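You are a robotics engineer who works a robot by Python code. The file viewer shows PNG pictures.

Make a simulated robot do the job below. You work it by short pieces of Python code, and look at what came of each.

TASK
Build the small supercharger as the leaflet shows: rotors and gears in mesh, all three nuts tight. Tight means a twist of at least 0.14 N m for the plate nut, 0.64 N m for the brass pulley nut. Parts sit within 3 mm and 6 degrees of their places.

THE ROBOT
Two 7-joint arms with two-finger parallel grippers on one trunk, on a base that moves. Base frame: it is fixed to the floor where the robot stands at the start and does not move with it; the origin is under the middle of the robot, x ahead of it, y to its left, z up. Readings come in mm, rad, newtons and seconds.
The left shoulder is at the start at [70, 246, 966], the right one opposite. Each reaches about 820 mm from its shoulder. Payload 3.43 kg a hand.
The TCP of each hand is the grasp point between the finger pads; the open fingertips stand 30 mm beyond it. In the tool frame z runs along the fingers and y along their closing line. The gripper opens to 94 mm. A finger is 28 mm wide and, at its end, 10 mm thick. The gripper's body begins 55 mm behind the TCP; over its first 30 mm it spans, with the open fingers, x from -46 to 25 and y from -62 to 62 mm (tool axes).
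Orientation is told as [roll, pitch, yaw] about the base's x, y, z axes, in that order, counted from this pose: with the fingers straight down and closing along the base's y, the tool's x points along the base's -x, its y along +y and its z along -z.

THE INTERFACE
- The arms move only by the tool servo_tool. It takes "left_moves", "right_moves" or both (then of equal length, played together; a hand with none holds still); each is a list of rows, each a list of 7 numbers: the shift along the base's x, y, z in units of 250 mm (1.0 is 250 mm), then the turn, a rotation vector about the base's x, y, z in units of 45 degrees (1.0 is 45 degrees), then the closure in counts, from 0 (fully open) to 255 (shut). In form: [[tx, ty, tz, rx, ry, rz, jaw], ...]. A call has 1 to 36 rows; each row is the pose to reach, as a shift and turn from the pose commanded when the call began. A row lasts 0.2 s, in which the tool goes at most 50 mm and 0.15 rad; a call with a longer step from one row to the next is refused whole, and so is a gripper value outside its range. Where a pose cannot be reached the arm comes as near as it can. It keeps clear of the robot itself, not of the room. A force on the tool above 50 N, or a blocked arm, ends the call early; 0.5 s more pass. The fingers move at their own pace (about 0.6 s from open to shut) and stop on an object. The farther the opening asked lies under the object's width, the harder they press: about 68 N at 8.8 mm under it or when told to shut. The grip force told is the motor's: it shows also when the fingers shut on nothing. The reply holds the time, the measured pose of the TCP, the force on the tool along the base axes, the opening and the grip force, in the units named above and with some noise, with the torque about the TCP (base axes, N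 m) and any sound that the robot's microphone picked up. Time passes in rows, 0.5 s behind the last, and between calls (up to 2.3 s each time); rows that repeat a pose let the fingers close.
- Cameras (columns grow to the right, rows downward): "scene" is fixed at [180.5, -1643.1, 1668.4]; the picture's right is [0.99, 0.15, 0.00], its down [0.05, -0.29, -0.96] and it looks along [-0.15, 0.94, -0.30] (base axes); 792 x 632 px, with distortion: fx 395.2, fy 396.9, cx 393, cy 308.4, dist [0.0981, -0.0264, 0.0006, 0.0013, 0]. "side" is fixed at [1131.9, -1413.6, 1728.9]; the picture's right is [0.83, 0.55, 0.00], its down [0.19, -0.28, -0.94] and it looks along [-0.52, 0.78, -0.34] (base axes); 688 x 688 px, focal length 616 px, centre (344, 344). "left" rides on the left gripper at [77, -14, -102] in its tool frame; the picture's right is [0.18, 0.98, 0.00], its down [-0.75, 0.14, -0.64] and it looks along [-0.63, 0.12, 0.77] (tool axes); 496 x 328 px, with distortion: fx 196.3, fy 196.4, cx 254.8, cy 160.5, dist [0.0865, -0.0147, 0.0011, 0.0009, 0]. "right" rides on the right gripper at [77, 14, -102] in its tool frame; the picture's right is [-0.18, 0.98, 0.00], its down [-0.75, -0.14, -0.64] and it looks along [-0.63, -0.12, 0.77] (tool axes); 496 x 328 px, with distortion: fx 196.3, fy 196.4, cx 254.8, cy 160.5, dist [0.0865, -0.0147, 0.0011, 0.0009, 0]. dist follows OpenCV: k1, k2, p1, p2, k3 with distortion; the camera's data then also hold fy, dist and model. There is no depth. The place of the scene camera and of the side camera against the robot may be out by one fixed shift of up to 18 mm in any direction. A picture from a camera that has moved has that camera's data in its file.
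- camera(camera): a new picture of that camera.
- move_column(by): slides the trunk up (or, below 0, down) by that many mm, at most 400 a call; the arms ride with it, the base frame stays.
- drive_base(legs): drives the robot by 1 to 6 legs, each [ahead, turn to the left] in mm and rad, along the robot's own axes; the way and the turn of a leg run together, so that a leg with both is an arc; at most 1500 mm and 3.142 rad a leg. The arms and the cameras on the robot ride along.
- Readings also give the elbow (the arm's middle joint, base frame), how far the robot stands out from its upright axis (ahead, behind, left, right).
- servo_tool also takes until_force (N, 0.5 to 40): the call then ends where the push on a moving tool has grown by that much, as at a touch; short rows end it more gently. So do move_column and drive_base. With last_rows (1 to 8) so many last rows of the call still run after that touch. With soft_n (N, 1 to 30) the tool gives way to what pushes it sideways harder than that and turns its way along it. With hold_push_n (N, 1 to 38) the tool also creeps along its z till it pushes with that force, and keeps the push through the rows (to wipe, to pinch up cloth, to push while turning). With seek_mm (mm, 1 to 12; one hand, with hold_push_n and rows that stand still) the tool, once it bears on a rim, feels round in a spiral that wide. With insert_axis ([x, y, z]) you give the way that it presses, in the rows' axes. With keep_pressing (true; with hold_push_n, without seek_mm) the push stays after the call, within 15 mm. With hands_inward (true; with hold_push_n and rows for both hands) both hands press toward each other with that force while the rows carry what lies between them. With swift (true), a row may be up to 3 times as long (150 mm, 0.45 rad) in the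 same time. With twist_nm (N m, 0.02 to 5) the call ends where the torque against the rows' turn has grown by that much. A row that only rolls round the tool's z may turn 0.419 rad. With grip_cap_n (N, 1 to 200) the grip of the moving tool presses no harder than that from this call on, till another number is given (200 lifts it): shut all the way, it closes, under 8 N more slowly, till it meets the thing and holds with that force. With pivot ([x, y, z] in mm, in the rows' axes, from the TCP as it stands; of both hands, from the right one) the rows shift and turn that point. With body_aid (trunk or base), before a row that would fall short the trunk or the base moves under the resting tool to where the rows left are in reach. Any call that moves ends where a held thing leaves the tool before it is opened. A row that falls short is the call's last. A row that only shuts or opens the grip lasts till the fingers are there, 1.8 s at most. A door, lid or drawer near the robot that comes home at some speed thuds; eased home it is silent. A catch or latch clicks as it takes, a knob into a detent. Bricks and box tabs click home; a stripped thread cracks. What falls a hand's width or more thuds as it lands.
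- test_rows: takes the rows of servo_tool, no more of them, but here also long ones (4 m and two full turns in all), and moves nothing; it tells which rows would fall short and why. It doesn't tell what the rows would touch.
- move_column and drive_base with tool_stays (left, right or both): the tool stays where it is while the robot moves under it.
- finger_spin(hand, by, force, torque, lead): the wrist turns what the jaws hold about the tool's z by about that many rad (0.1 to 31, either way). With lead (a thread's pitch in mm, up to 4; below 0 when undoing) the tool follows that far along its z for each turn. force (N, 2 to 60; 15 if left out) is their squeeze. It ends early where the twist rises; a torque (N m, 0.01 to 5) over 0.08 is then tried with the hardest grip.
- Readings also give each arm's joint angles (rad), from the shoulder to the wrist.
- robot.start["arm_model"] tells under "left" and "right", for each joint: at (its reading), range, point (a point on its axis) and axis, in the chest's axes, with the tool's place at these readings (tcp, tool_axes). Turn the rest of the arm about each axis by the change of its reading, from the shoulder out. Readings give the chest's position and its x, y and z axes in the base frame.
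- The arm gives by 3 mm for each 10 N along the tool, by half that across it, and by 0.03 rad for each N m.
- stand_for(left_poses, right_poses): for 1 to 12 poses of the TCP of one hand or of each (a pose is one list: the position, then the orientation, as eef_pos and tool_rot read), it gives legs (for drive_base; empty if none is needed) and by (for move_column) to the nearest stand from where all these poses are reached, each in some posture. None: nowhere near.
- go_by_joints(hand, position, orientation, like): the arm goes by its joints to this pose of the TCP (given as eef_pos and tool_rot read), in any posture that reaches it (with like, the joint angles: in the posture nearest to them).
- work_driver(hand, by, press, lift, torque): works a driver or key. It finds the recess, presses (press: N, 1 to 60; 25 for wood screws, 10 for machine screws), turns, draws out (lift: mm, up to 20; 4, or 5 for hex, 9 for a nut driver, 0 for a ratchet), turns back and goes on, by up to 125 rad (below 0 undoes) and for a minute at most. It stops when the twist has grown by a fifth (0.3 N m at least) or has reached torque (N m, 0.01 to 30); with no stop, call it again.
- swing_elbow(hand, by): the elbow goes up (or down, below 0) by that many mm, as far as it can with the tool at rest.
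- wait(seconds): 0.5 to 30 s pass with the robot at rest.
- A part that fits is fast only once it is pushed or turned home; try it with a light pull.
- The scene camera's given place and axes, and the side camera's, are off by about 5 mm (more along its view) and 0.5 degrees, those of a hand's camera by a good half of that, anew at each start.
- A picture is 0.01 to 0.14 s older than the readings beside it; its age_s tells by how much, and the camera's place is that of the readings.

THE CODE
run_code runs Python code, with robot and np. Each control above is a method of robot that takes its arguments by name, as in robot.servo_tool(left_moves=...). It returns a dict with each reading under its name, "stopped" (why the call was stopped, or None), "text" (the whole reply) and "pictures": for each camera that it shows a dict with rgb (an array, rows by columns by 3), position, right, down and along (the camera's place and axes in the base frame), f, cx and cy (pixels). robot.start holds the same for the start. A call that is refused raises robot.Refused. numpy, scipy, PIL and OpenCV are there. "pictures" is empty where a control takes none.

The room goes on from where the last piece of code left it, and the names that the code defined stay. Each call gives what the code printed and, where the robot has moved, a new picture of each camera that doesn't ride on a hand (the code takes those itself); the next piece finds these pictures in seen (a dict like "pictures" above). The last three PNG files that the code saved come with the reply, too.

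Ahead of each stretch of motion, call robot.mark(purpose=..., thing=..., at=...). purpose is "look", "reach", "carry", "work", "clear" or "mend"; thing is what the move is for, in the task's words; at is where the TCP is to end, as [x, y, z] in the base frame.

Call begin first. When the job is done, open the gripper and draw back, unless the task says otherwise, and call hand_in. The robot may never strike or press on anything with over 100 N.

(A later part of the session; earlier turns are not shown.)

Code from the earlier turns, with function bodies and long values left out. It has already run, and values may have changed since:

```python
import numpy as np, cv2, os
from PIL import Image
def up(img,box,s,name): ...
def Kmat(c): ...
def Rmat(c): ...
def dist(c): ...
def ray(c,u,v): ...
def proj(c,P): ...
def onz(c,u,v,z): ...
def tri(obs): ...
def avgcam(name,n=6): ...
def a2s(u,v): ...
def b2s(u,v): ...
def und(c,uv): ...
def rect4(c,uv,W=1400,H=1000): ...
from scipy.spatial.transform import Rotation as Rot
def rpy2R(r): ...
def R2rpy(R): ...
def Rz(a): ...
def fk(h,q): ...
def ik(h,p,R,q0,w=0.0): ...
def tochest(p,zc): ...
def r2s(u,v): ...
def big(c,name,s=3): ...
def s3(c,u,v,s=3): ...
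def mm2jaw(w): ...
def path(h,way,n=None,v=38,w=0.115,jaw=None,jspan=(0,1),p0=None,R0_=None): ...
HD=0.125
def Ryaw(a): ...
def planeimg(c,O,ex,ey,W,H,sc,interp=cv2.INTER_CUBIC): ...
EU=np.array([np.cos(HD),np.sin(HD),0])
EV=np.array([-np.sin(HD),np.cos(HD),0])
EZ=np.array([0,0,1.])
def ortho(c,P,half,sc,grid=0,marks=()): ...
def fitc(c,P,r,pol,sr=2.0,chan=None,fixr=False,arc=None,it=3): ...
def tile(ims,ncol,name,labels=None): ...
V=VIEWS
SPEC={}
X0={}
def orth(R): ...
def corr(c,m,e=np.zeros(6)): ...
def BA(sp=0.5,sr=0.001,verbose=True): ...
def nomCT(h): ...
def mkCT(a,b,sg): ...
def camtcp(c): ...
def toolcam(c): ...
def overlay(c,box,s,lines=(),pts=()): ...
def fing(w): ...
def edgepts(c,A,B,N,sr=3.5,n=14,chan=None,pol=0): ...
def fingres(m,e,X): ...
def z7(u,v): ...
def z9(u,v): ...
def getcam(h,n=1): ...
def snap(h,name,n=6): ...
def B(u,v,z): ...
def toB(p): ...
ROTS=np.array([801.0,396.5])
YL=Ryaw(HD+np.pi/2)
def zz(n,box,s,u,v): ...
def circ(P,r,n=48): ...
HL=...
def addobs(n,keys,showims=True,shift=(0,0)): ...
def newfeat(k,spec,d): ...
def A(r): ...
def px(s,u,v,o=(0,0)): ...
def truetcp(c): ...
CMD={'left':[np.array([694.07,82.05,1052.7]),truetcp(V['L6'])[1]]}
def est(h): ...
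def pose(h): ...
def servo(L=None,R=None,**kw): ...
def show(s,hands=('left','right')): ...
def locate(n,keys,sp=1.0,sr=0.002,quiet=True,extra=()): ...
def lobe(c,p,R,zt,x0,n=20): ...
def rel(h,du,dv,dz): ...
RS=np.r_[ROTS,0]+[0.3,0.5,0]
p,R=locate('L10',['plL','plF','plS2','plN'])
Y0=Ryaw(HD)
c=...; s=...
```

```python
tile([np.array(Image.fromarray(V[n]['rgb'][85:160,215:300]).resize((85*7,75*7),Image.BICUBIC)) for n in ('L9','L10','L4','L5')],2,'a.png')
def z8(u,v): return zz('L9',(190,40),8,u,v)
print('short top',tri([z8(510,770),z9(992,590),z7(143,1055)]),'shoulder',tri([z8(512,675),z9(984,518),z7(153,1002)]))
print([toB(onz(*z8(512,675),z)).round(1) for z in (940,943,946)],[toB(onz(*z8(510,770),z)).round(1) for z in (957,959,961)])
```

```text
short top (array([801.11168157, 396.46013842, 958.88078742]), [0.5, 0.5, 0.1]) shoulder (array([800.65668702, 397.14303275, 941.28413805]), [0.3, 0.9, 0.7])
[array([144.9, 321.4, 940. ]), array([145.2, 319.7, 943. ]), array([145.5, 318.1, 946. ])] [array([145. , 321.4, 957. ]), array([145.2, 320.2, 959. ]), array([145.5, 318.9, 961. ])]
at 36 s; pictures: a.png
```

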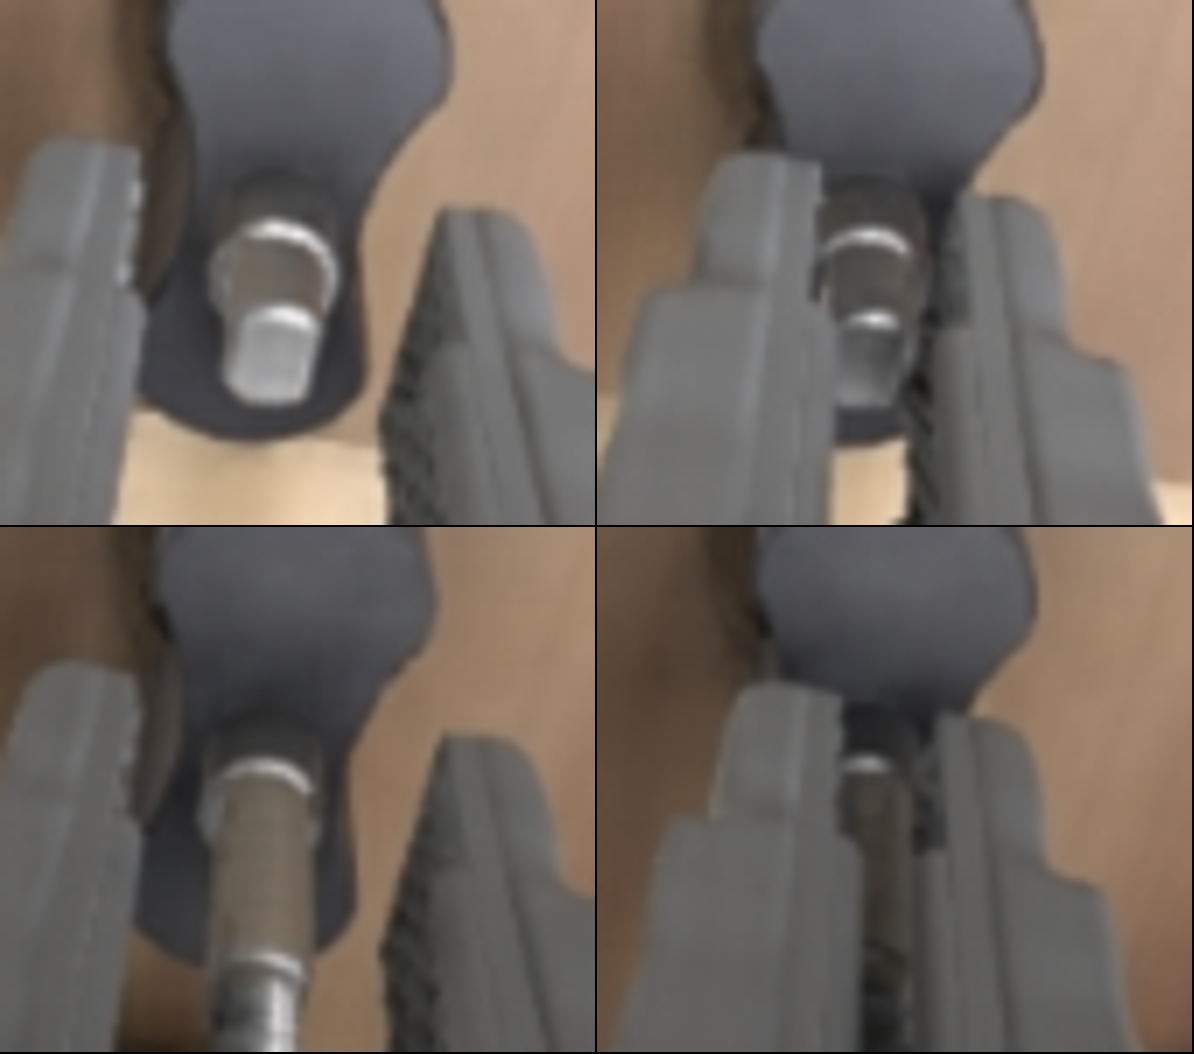

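```python
robot.mark(purpose='mend',thing='short-shaft rotor',at=[*ROTS,978])
j=mm2jaw(18); d=(EZ*3.2+EU*0.3-EV*0.3)/250
rows=[[0,0,0,0,0,0,j],[*(d/2),0,0,0,j],[*d,0,0,0,j],[*d,0,0,0,j],[*d,0,0,0,255]]
s=servo([list(map(float,r)) for r in rows]); show(s,['left'])
c=snap('left','L10'); p,R=locate('L10',['plL','plF','plS2','plN'])
if 7<s['left_opening']<10:
    CMD['left'][0]=(p+CMD['left'][0])/2
    robot.mark(purpose='carry',thing='short-shaft rotor',at=list(B(0,-22,1046)))
    p0=pose('left')[0]
    s=servo(path('left',[((p0[0],p0[1],1015),YL),(B(125,220,1070),Ryaw(HD+1.1)),(B(70,20,1100),Ryaw(HD+0.25)),(B(15,-32,1098),Y0),(B(0,-25,1080),Y0),(B(0,-22.3,1048),Y0)],v=42)); show(s,['left'])
    c=snap('left','L11'); big(c,'a.png',2)
    Image.fromarray(overlay(c,(160,0,370,150),7,HL)).save('b.png')
```

```text
t 37.7 stopped: None []
left B [144.5 319.5 977.5] [-0.001  0.001  1.571] est-cmd [-0.8  0.3  0.5] F [0.0, -0.1, 0.4] T [0.01, 0.05, 0.01] open 8.5 g 68.2 q [ 2.    0.87  0.98  1.5   1.39  1.6  -1.52]
L10 TCP B [144.64 319.89 977.84] [-0.0011  0.0005  1.5712] vs cmd [-0.62  0.63  0.79] [('plL', 5.1, [-0.0, -0.1]), ('plF', 4.9, [-0.1, 0.1]), ('plS2', 7.2, [0.0, -0.0]), ('plN', 4.6, [0.1, -0.0])]
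t 42.3 stopped: None []
left B [  -2.3  -22.2 1049.6] [-0.     0.004 -0.005] est-cmd [-2.3  0.1  1.6] F [-0.6, 0.4, -2.8] T [0.01, -0.01, -0.01] open 8.5 g 67.7 q [ 2.06  0.25  1.3   1.74  1.54  1.64 -2.26]
at 42 s; pictures: scene, side, a.png, b.png
```

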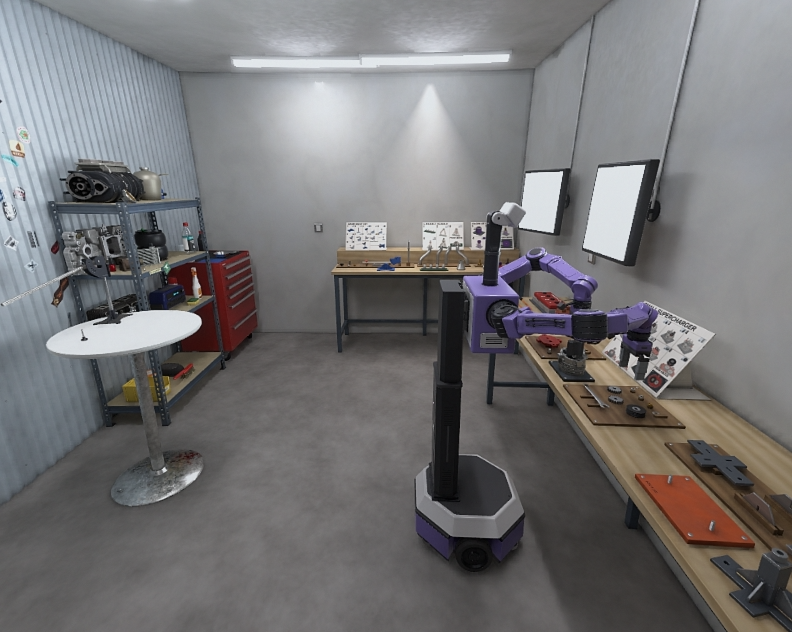

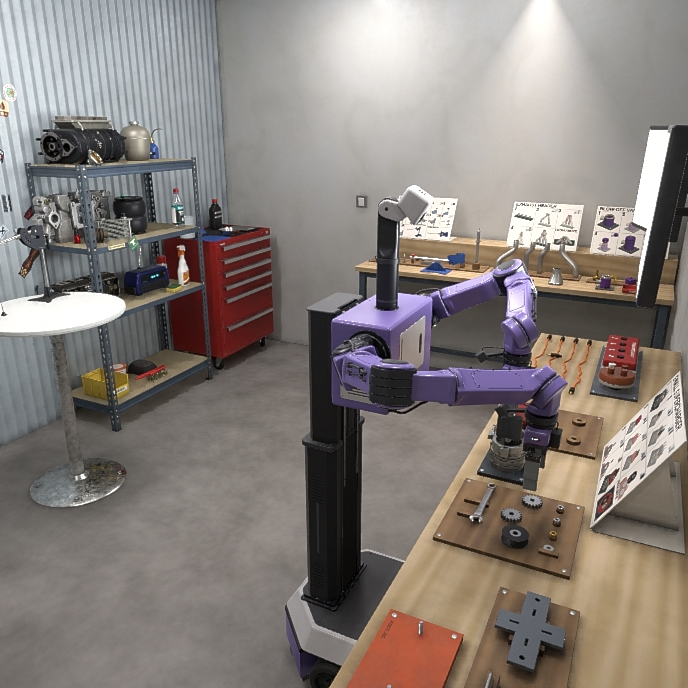

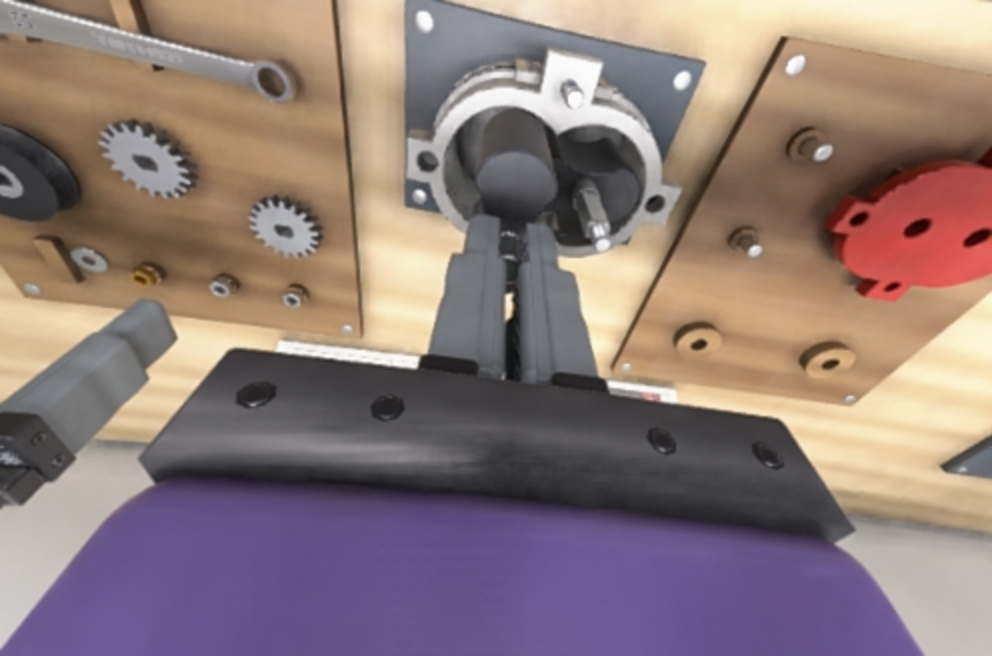

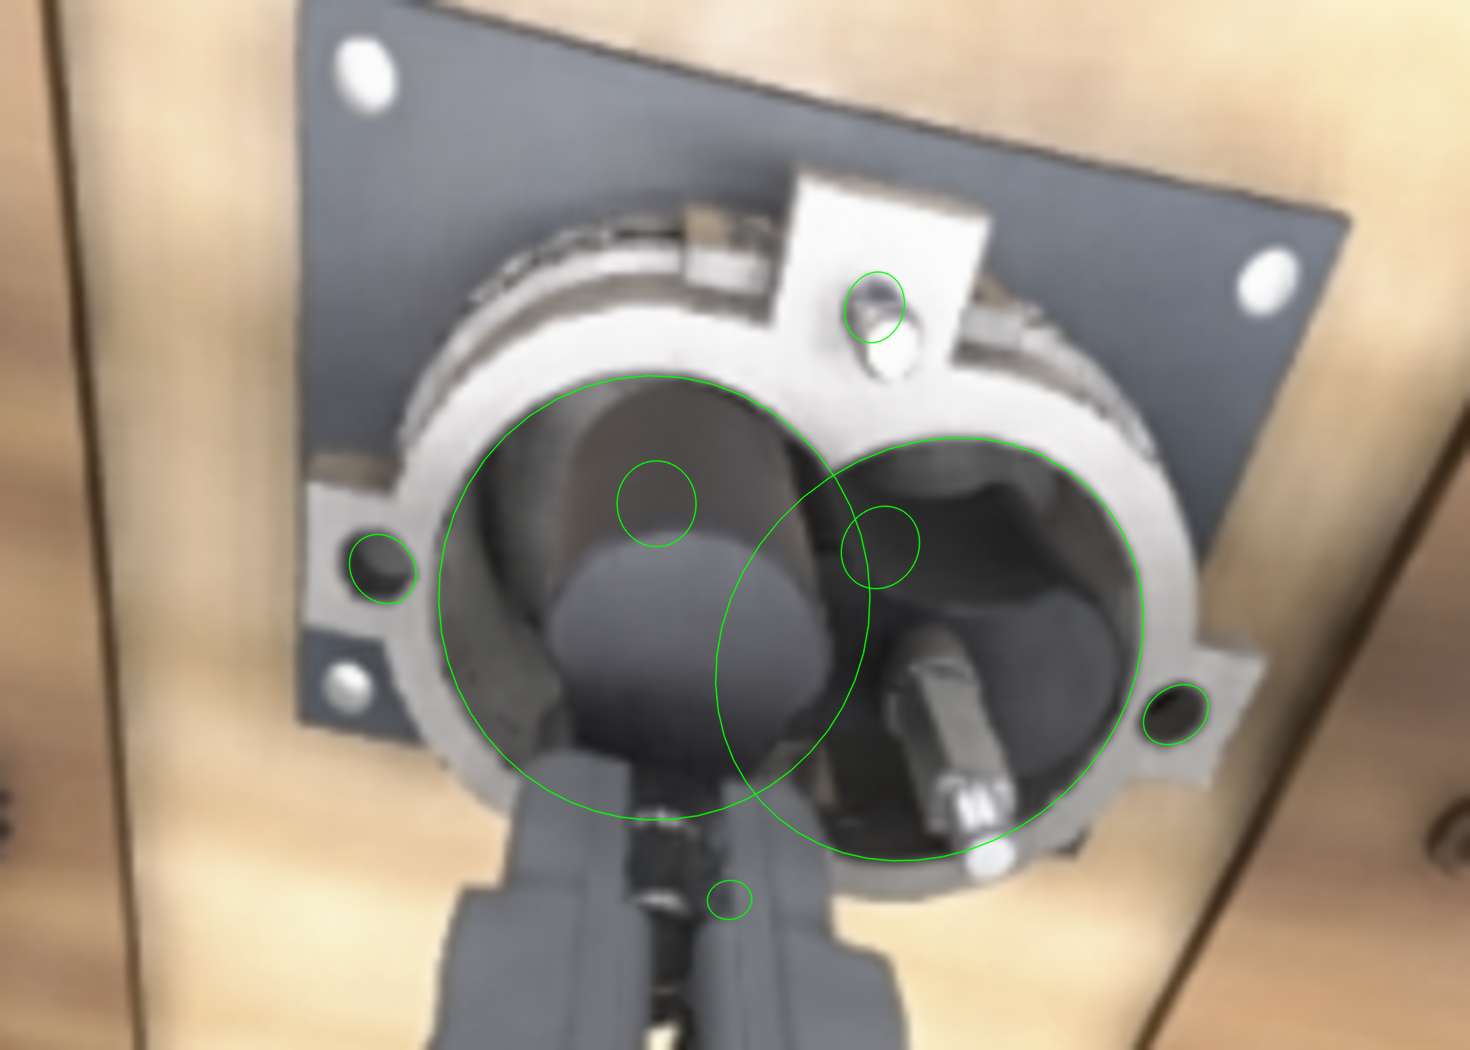

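```python
X0['b_fR']=X0['b_nR']+X0['b_fL']-X0['b_nL']; SPEC['b_fR']=SPEC['b_nR']
p,R=locate('L11',['earL','earR','studN','b_nR','b_nL','b_fR','pinA','pinB','plR','tL_nR'])
for n in ('L5','L8','L10','L11'):
    t=toolcam(V[n])
    a=fitc(t,[17,0,106.5],15,0,sr=2.5,fixr=True,arc=(-1.3,1.3)); b=fitc(t,[17,0,46.5],15,0,sr=2.5,fixr=True,arc=(-1.5,1.5))
    print(n,'bottom',a[0].round(2),round(a[2],2),'top',b[0].round(2),round(b[2],2))
Image.fromarray(ortho(V['L11'],B(0,0,932),(80,55),8,grid=10)).save('a.png')
```

```text
L11 TCP B [  -2.11  -21.22 1048.89] [ 0.0006  0.0033 -0.0043] vs cmd [-2.11  1.08  0.89] [('earL', 5.1, [-0.1, 0.1]), ('earR', 5.4, [0.1, 0.3]), ('studN', 2.9, [-0.0, -0.3]), ('b_nR', 4.5, [0.0, -0.1]), ('b_nL', 4.7, [0.3, -0.7]), ('b_fR', 5.1, [0.3, 0.4]), ('pinA', 4.6, [-0.1, -0.0]), ('pinB', 4.3, [-0.0, -0.0]), ('plR', 5.1, [-0.0, 0.1]), ('tL_nR', 4.7, [0.2, -0.1])]
L5 bottom [ 15.81   0.49 106.5 ] 0.2 top [15.35 -0.04 46.5 ] 0.16
L8 bottom [ 15.84   0.12 106.5 ] 0.32 top [15.72  0.07 46.5 ] 0.23
L10 bottom [ 17.43   0.01 106.5 ] 0.27 top [16.88 -0.02 46.5 ] 0.23
L11 bottom [ 18.52   0.31 106.5 ] 0.26 top [16.74  0.03 46.5 ] 0.17
at 42 s; pictures: a.png
```

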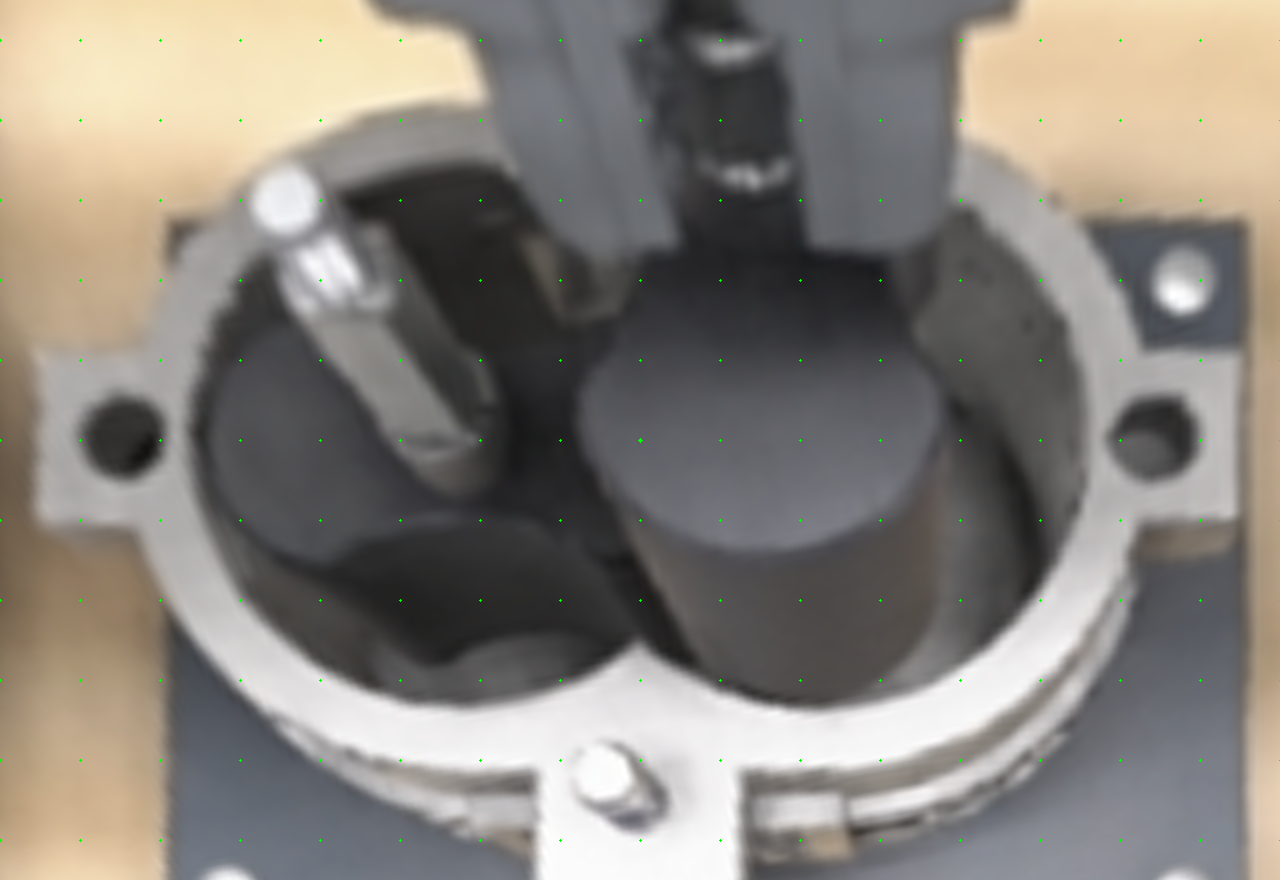

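```python
robot.mark(purpose='carry',thing='short-shaft rotor',at=list(B(0,-22,979)))
Rn=Rot.from_rotvec([0,-0.002,0.003]).as_matrix()@pose('left')[1]
s=servo(path('left',[(rel('left',1.5,-0.9,-7),Rn)],n=3)); show(s,['left'])
c=snap('left','L12'); KH=['earL','earR','studN','b_nR','b_nL','b_fR','pinA','pinB','plR','tL_nR']; p,R=locate('L12',KH)
print('body bottom',toB(p+R@[0.3,0,106.8]).round(2))
```

```text
t 43.4 stopped: None []
left B [  -0.4  -23.2 1043.2] [ 0.     0.004 -0.005] est-cmd [-1.9 -0.   2.2] F [0.3, 0.1, -2.9] T [0.02, -0.02, 0.01] open 8.5 g 68.3 q [ 2.05  0.24  1.29  1.73  1.53  1.62 -2.25]
L12 TCP B [  -0.34  -22.66 1042.01] [ 0.0001  0.0041 -0.0038] vs cmd [-1.84  0.54  1.01] [('earL', 5.3, [-0.2, 0.0]), ('earR', 5.4, [-0.0, 0.2]), ('studN', 2.9, [0.1, -0.2]), ('b_nR', 4.6, [0.4, 0.0]), ('b_nL', 4.8, [0.2, -0.6]), ('b_fR', 4.9, [0.4, 0.3]), ('pinA', 4.8, [0.1, -0.1]), ('pinB', 4.6, [0.0, 0.1]), ('plR', 5.5, [-0.3, 0.0]), ('tL_nR', 4.7, [0.1, -0.0])]
body bottom [ -1.08 -22.65 935.21]
at 43 s; pictures: scene, side
```

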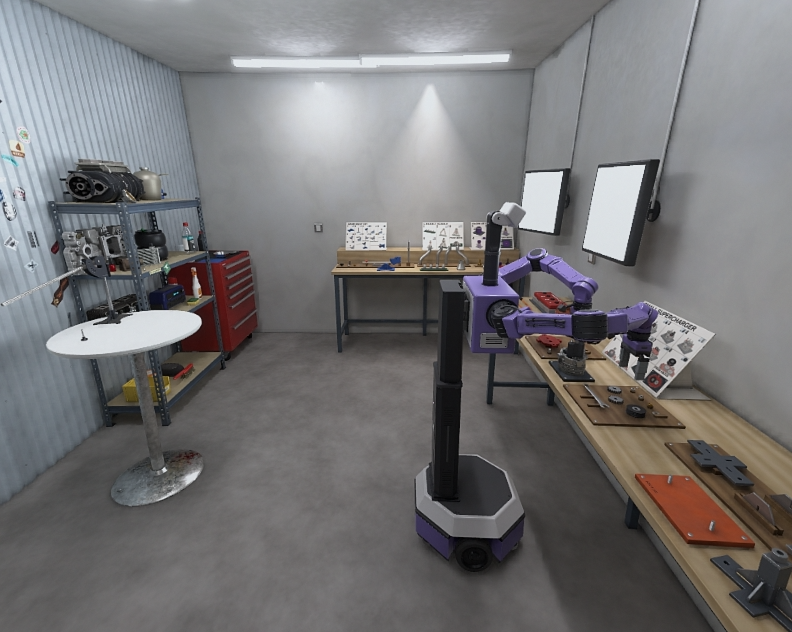

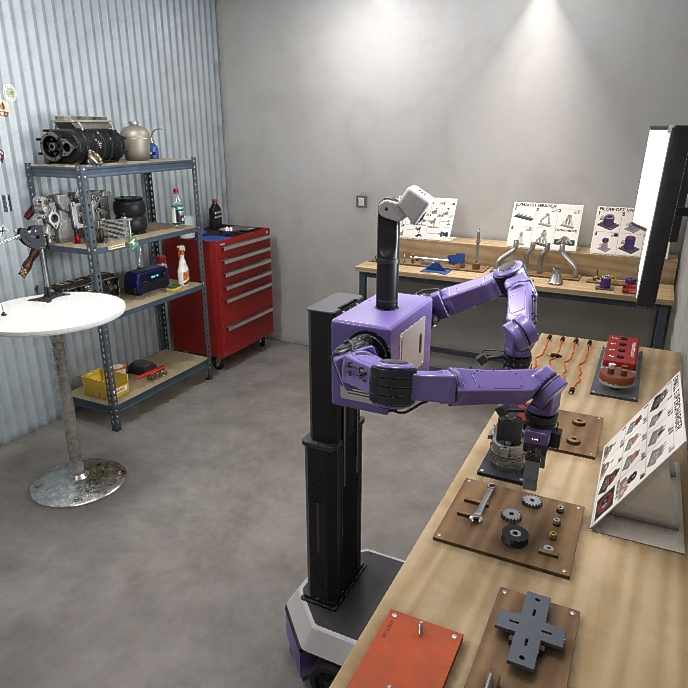

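```python
CMD['left']=[p.copy(),R.copy()]
s=servo(path('left',[(rel('left',0.7,0.1,-0.5),R),(rel('left',0.7,0.2,-6),R),(rel('left',0.3,0.6,-67),R)],v=5),until_force=6); show(s,['left'])
c=snap('left','L13'); big(c,'a.png',2)
p,R=locate('L13',['earL','earR','studN','b_nL','pinA','pinB','tL_nR'])
```

```text
t 47.4 stopped: stopped in row 17 (left hand): the force on the tool changed by as much as was asked; the commanded pose now lies on the row's line, as far along as the tool got ["stopped in row 17 (left hand): the force on the tool changed by as much as was asked; the commanded pose now lies on the row's line, as far along as the tool got"]
left B [  0.4 -22.7 980.2] [ 0.003  0.005 -0.005] est-cmd [0. 0. 0.] F [-0.8, -0.1, -2.4] T [0.06, -0.03, -0.02] open 8.5 g 67.3 q [ 1.94  0.22  1.23  1.75  1.46  1.51 -2.17]
L13 TCP B [  0.77 -22.49 979.68] [ 0.0011  0.0041 -0.0033] vs cmd [ 0.35  0.22 -0.52] [('earL', 5.1, [0.2, 0.1]), ('earR', 5.3, [0.0, 0.2]), ('studN', 2.9, [-0.1, -0.1]), ('b_nL', 4.8, [0.5, -0.5]), ('pinA', 4.9, [-0.1, 0.1]), ('pinB', 4.8, [-0.1, -0.1]), ('tL_nR', 4.8, [-0.0, 0.1])]
at 47 s; pictures: scene, side, a.png
```

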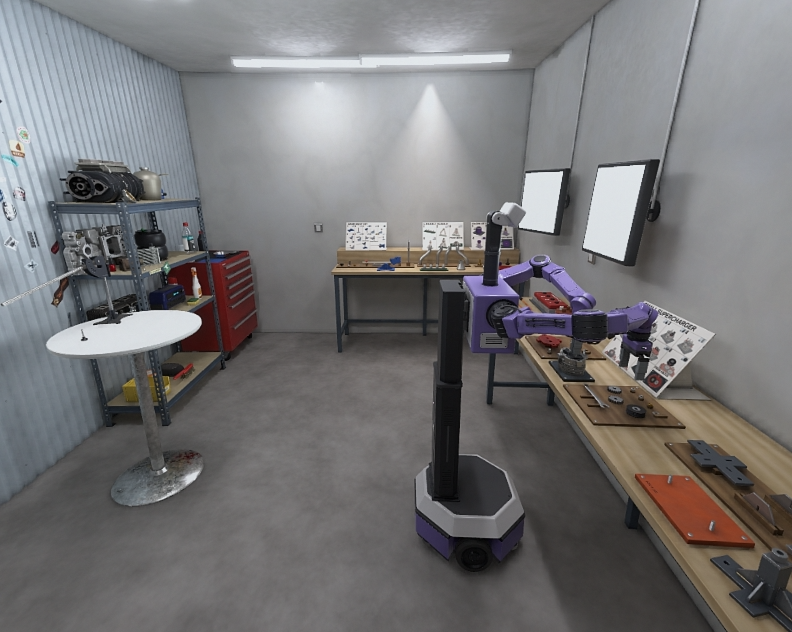

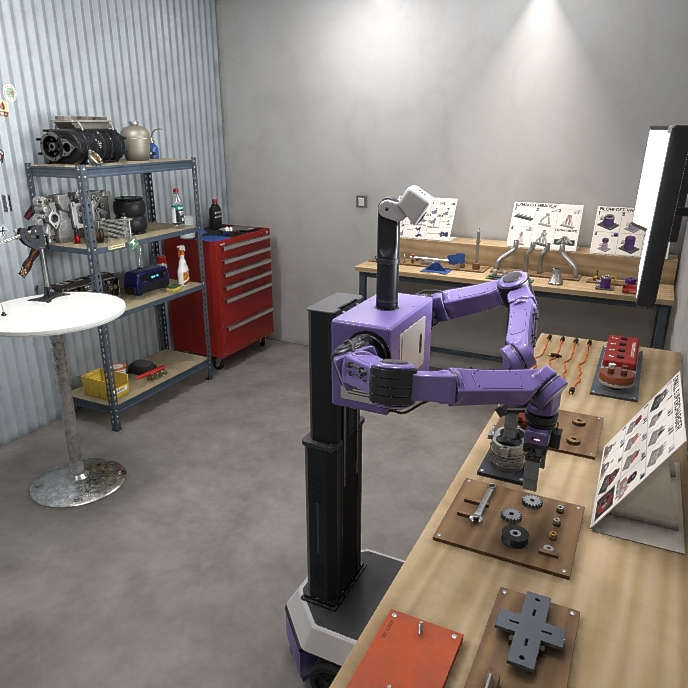

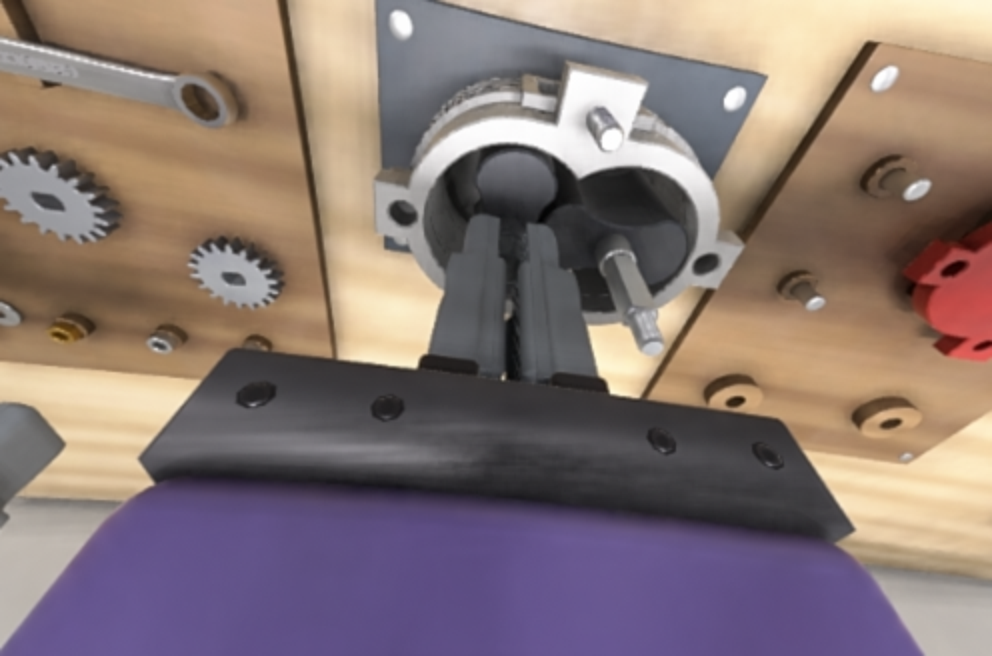

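```python
ims=[];lb=[]
for n,k in (('L13','pinA'),('L13','pinB'),('L5','pinB'),('L5','pinA'),('R3','pinB'),('LC2','pinB')):
    P=X0[k]; u,v=proj(V[n],P-[0,0,12])[0].round().astype(int)
    ims.append(overlay(V[n],(u-22,v-22,u+22,v+22),11,[circ(P,4.5),circ([P[0],P[1],866],4.5),circ([P[0],P[1],866],10),circ([P[0],P[1],857.5],10)])); lb.append(n+k)
tile(ims,3,'a.png',lb)
ims=[]
for n,k in (('L13','earL'),('L13','earR'),('R3','earL'),('R3','earR'),('L11','earR'),('LC2','earL')):
    P=X0[k]; u,v=proj(V[n],P)[0].round().astype(int)
    ims.append(overlay(V[n],(u-16,v-16,u+16,v+16),14,[circ(P,5),circ(P-[0,0,12],5)]))
tile(ims,3,'b.png')
```

```text
at 47 s; pictures: a.png, b.png
```

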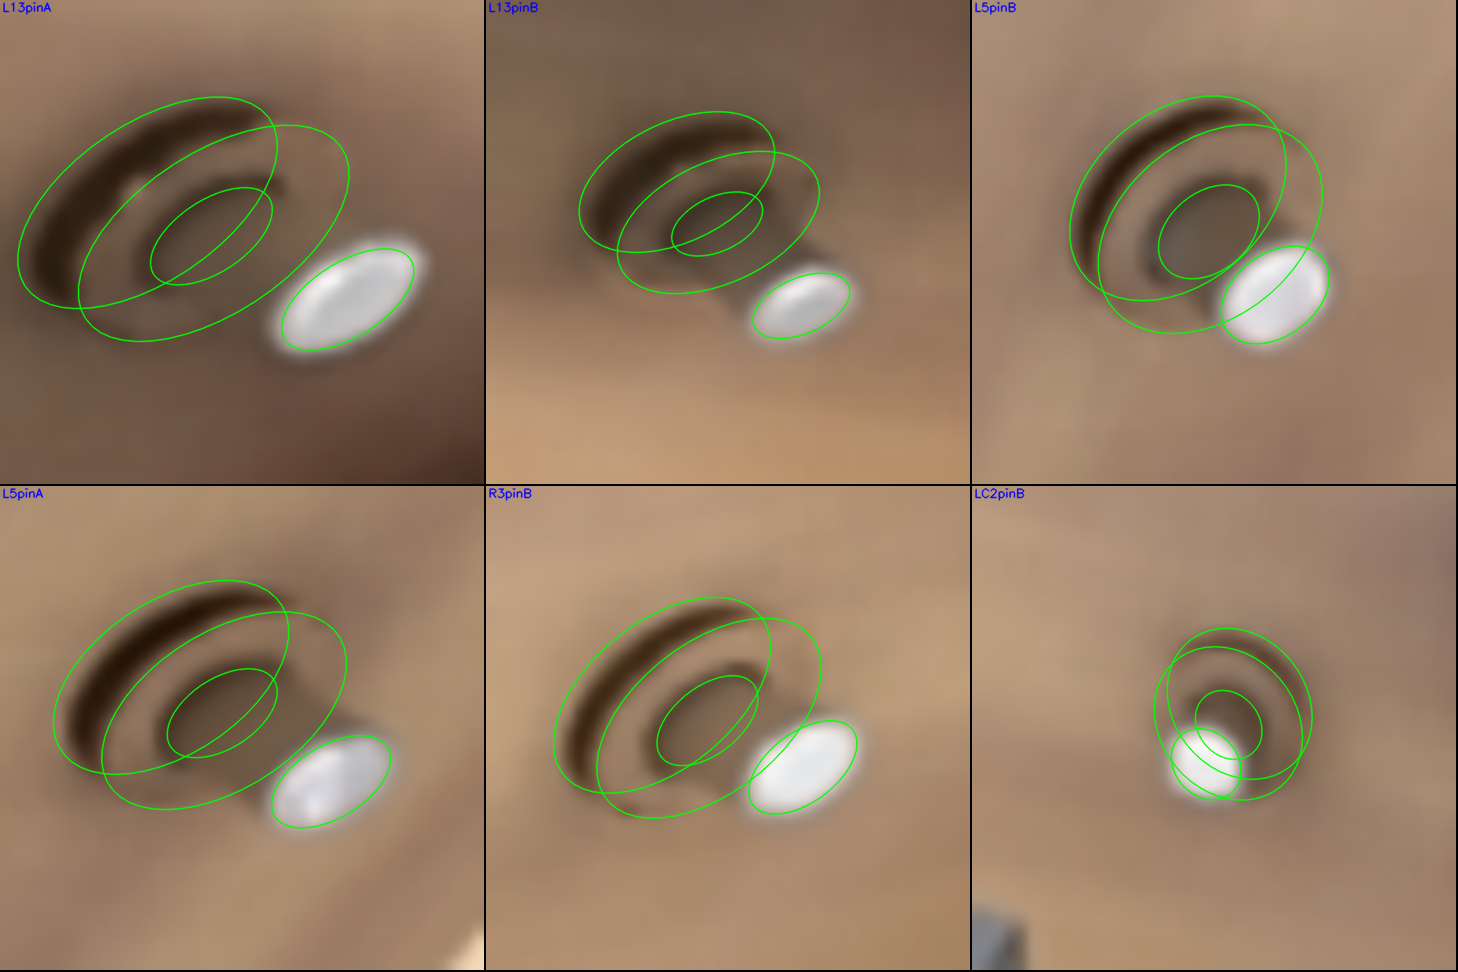

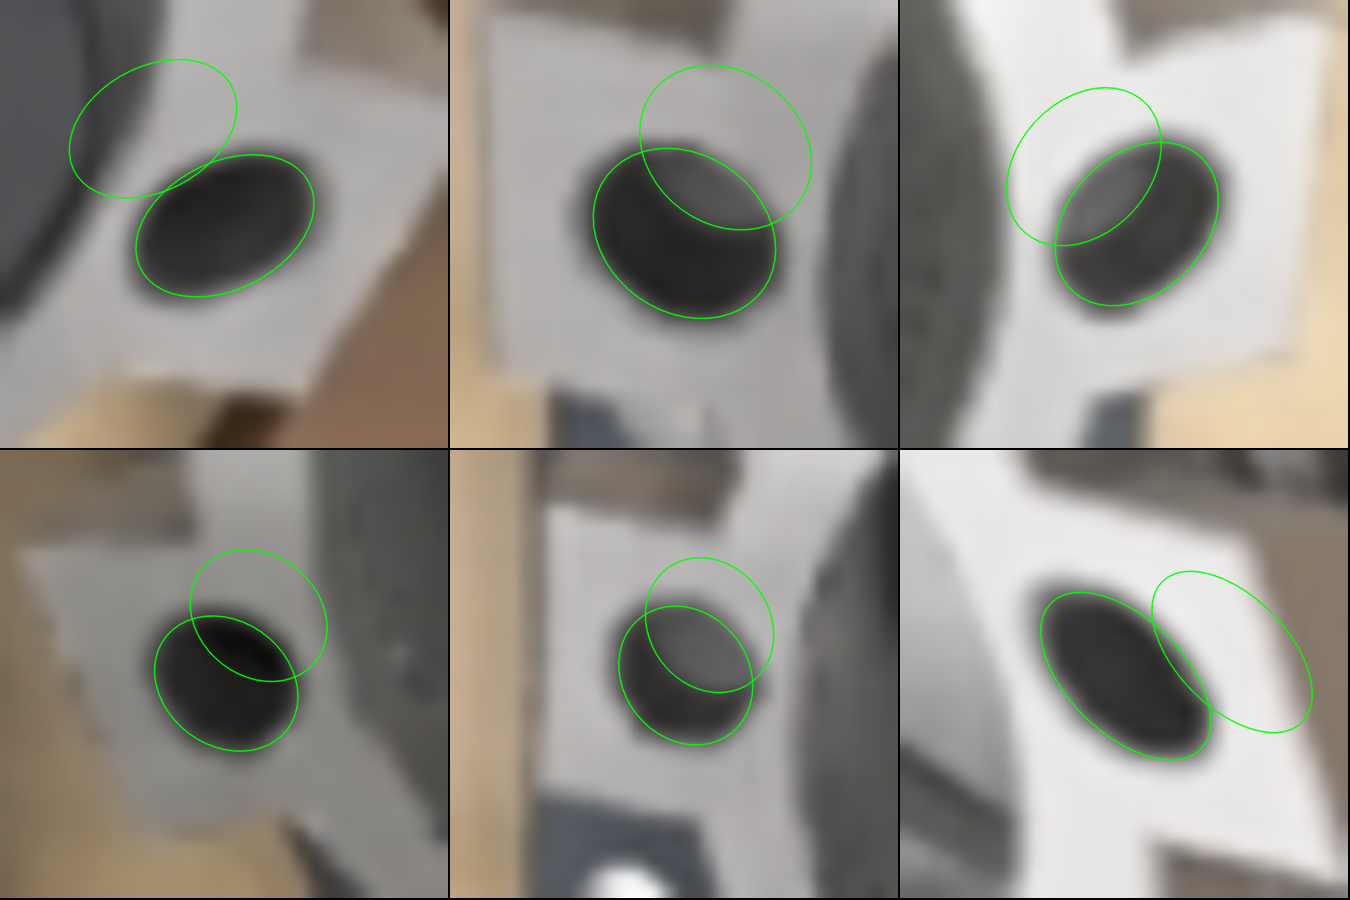

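```python
CMD['left']=[p.copy(),R.copy()]
robot.mark(purpose='clear',thing='short-shaft rotor',at=list(rel('left',0,0,55)))
s=servo(path('left',[(p,None)],n=2,jaw=mm2jaw(22),jspan=(0,0.4)))
PB=X0['pinB']*[1,1,0]; PA=X0['pinA']*[1,1,0]
robot.mark(purpose='reach',thing='dowel pin',at=list(PB+[0,0,905]))
s=servo(path('left',[(rel('left',0,0,45),Y0),(B(10,15,1040),Y0),(B(30,120,1015),Y0),(PB+[0,-3,945],Y0),(PB+[0,0,925],Y0),(PB+[0,0,905],Y0)])); show(s,['left'])
c=snap('left','L14'); big(c,'a.png',2)
```

```text
t 51.6 stopped: None []
left B [ 38.3 175.6 907.6] [-0.001 -0.006  0.003] est-cmd [-1.6  0.8  2.6] F [-0.2, -1.1, 0.2] T [0.03, 0.01, -0.01] open 22.1 g 0.1 q [ 1.92  0.76  0.97  1.95  1.3   1.36 -2.42]
at 52 s; pictures: scene, side, a.png
```

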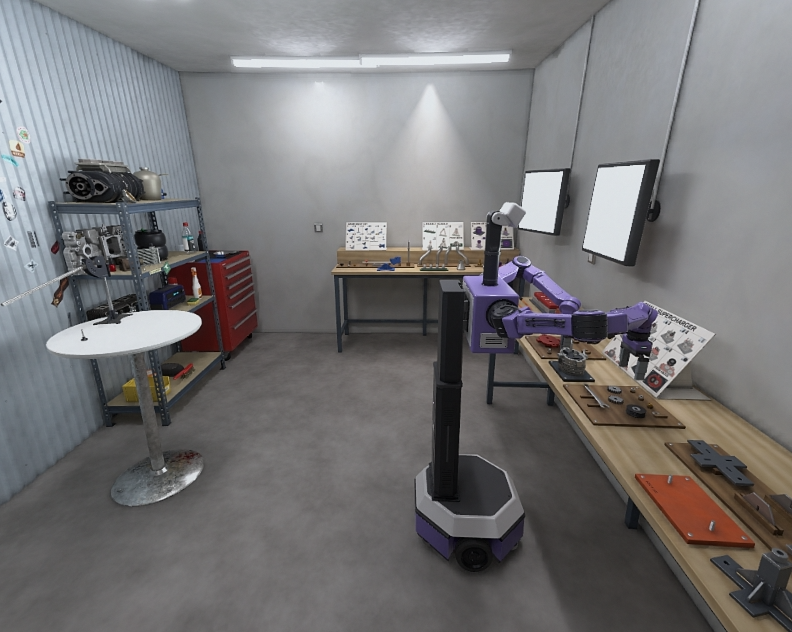

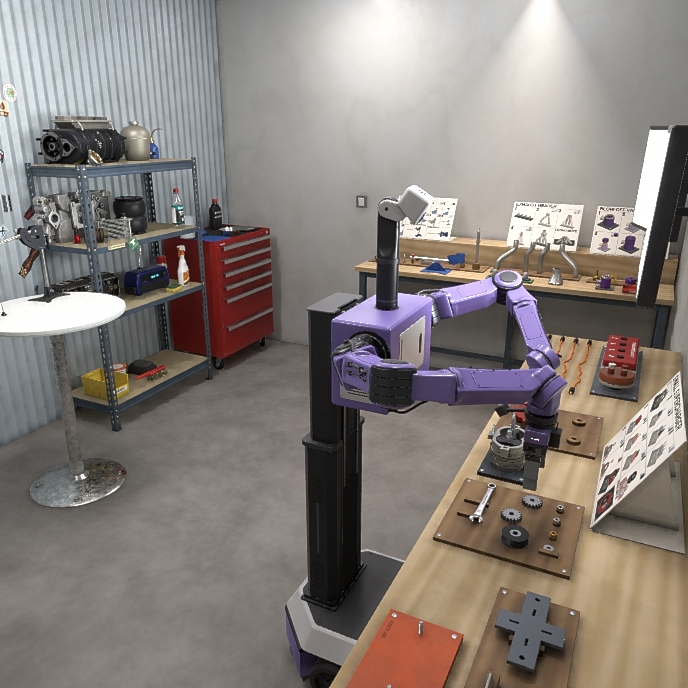

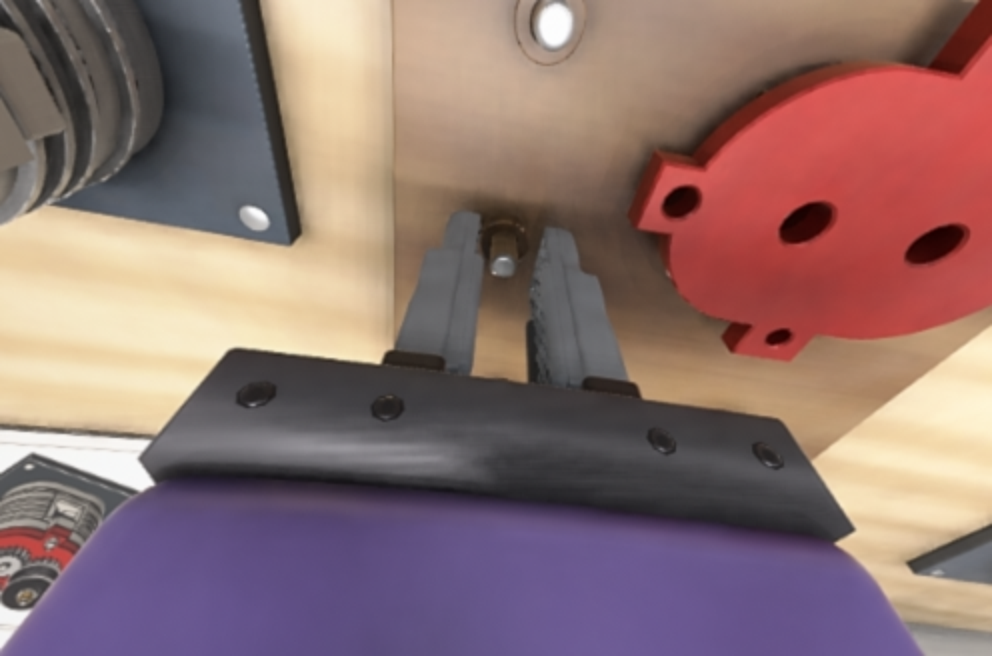

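```python
p,R=locate('L14',['pinA','pinB','b_fL','plR','plS1','plS2','plF'])
CMD['left']=[p.copy(),R.copy()]
s=servo(path('left',[(PB+[0,0,904.5],Y0)],n=3,jaw=255,jspan=(0.2,1))); show(s,['left'])
c=snap('left','L15'); p,R=locate('L15',['pinA','b_fL','plR','plS1','plS2','plF'])
print('pin in tool',R.T@(X0['pinB']-p))
up(c['rgb'],(215,90,300,160),10,'a.png')
if 8.5<s['left_opening']<11:
    CMD['left'][0]=(p+CMD['left'][0])/2
    robot.mark(purpose='carry',thing='dowel pin',at=list(B(0,-64,987)))
    p0=pose('left')[0]
    s=servo(path('left',[((p0[0],p0[1],935),Y0),(B(35,140,1010),Y0),(B(15,40,1055),Y0),(B(3,-35,1050),Y0),(B(0,-64,1012),Y0),(B(0,-64,987),Y0)],v=40)); show(s,['left'])
    c=snap('left','L16'); big(c,'b.png',2)
    Image.fromarray(overlay(c,(215,70,300,150),10,HL)).save('c.png')
```

```text
L14 TCP B [ 38.3  175.53 905.87] [-0.0002 -0.0044  0.0039] vs cmd [-1.62  0.7   0.87] [('pinA', 4.1, [-0.1, -0.0]), ('pinB', 4.3, [0.4, -1.2]), ('b_fL', 5.0, [-0.3, -0.0]), ('plR', 5.4, [-0.2, 0.4]), ('plS1', 7.2, [0.1, 0.1]), ('plS2', 7.1, [-0.1, -0.1]), ('plF', 4.4, [0.1, 0.0])]
t 52.7 stopped: None []
left B [ 39.8 174.  905.8] [-0.002  0.005  0.004] est-cmd [-0.1 -0.9  1.3] F [-1.9, -0.3, 2.9] T [-0.04, 0.04, 0.02] open 7.5 g 58.8 q [ 1.92  0.75  0.97  1.94  1.31  1.36 -2.44]
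L15 TCP B [ 40.08 174.31 905.38] [-0.0022  0.0056  0.0051] vs cmd [ 0.16 -0.53  0.88] [('pinA', 4.2, [-0.1, 0.0]), ('b_fL', 5.0, [0.1, -0.4]), ('plR', 5.4, [0.0, 0.1]), ('plS1', 7.2, [0.1, 0.1]), ('plS2', 7.1, [-0.1, -0.1]), ('plF', 4.4, [0.1, -0.0])]
pin in tool [ 0.03153211  0.57835412 23.46322022]
at 53 s; pictures: scene, side, a.png
```

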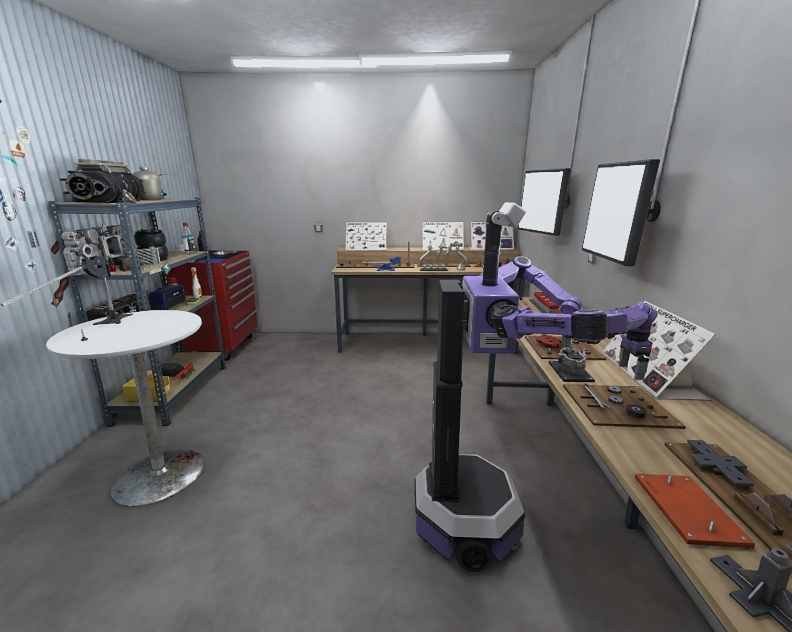

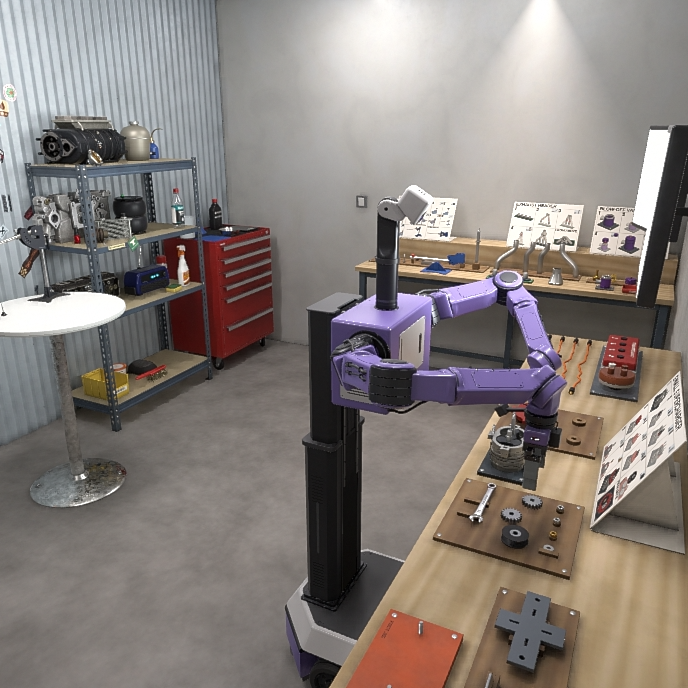

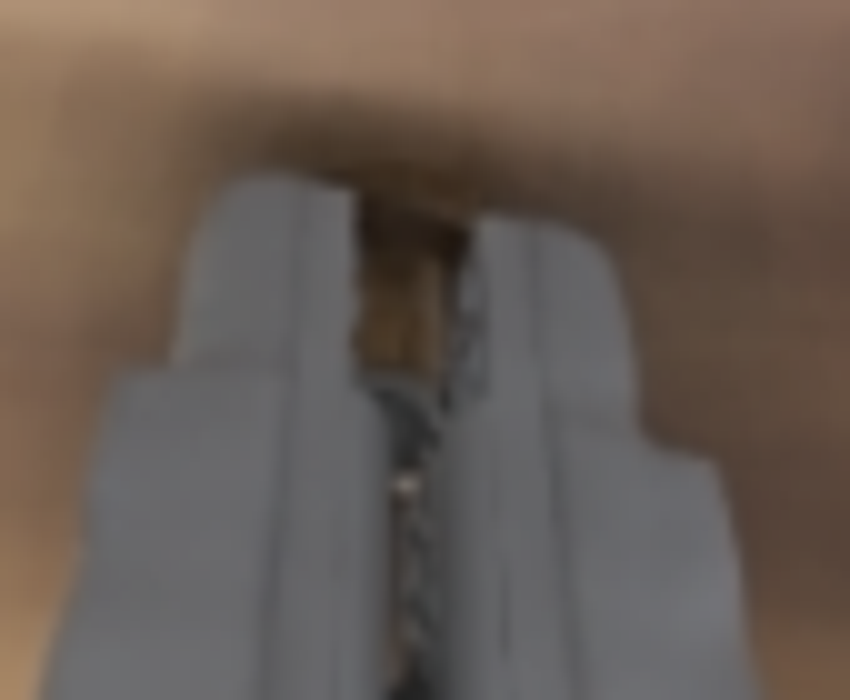

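```python
CMD['left'][0]=(p+CMD['left'][0])/2
robot.mark(purpose='carry',thing='dowel pin',at=list(B(0,-64,986)))
p0=pose('left')[0]
s=servo(path('left',[((p0[0],p0[1],935),Y0),(B(35,140,1010),Y0),(B(15,40,1055),Y0),(B(3,-35,1050),Y0),(B(0,-64,1012),Y0),(B(0,-64,986),Y0)],v=40)); show(s,['left'])
c=snap('left','L16'); big(c,'b.png',2)
p,R=locate('L16',['earL','studN','b_nR','b_nL','tR_nL','pinA'])
t=toolcam(c)
tile([overlay(c,(225,80,285,140),11,HL),overlay(t,(225,80,285,140),11,[[(5*np.cos(a),5*np.sin(a),z) for a in np.linspace(-1.8,1.8,20)] for z in (23.5,47.5)]),overlay(c,(225,80,285,140),11)],3,'c.png')
```

```text
t 55.7 stopped: None []
left B [  1.8 -65.2 985.7] [-0.002  0.004  0.005] est-cmd [ 1.8 -1.2 -0.3] F [0.6, -0.6, -1.2] T [0.03, 0.01, -0.02] open 7.5 g 58.7 q [ 1.94  0.08  1.24  1.61  1.51  1.52 -2.16]
L16 TCP B [  1.55 -65.83 984.72] [0.0015 0.0029 0.0067] vs cmd [ 1.55 -1.83 -1.28] [('earL', 5.1, [0.2, 0.2]), ('studN', 3.0, [-0.2, -0.2]), ('b_nR', 4.2, [0.2, 0.0]), ('b_nL', 4.8, [0.6, -0.5]), ('tR_nL', 5.3, [0.1, 0.3]), ('pinA', 4.8, [-0.1, 0.0])]
at 56 s; pictures: scene, side, b.png, c.png
```

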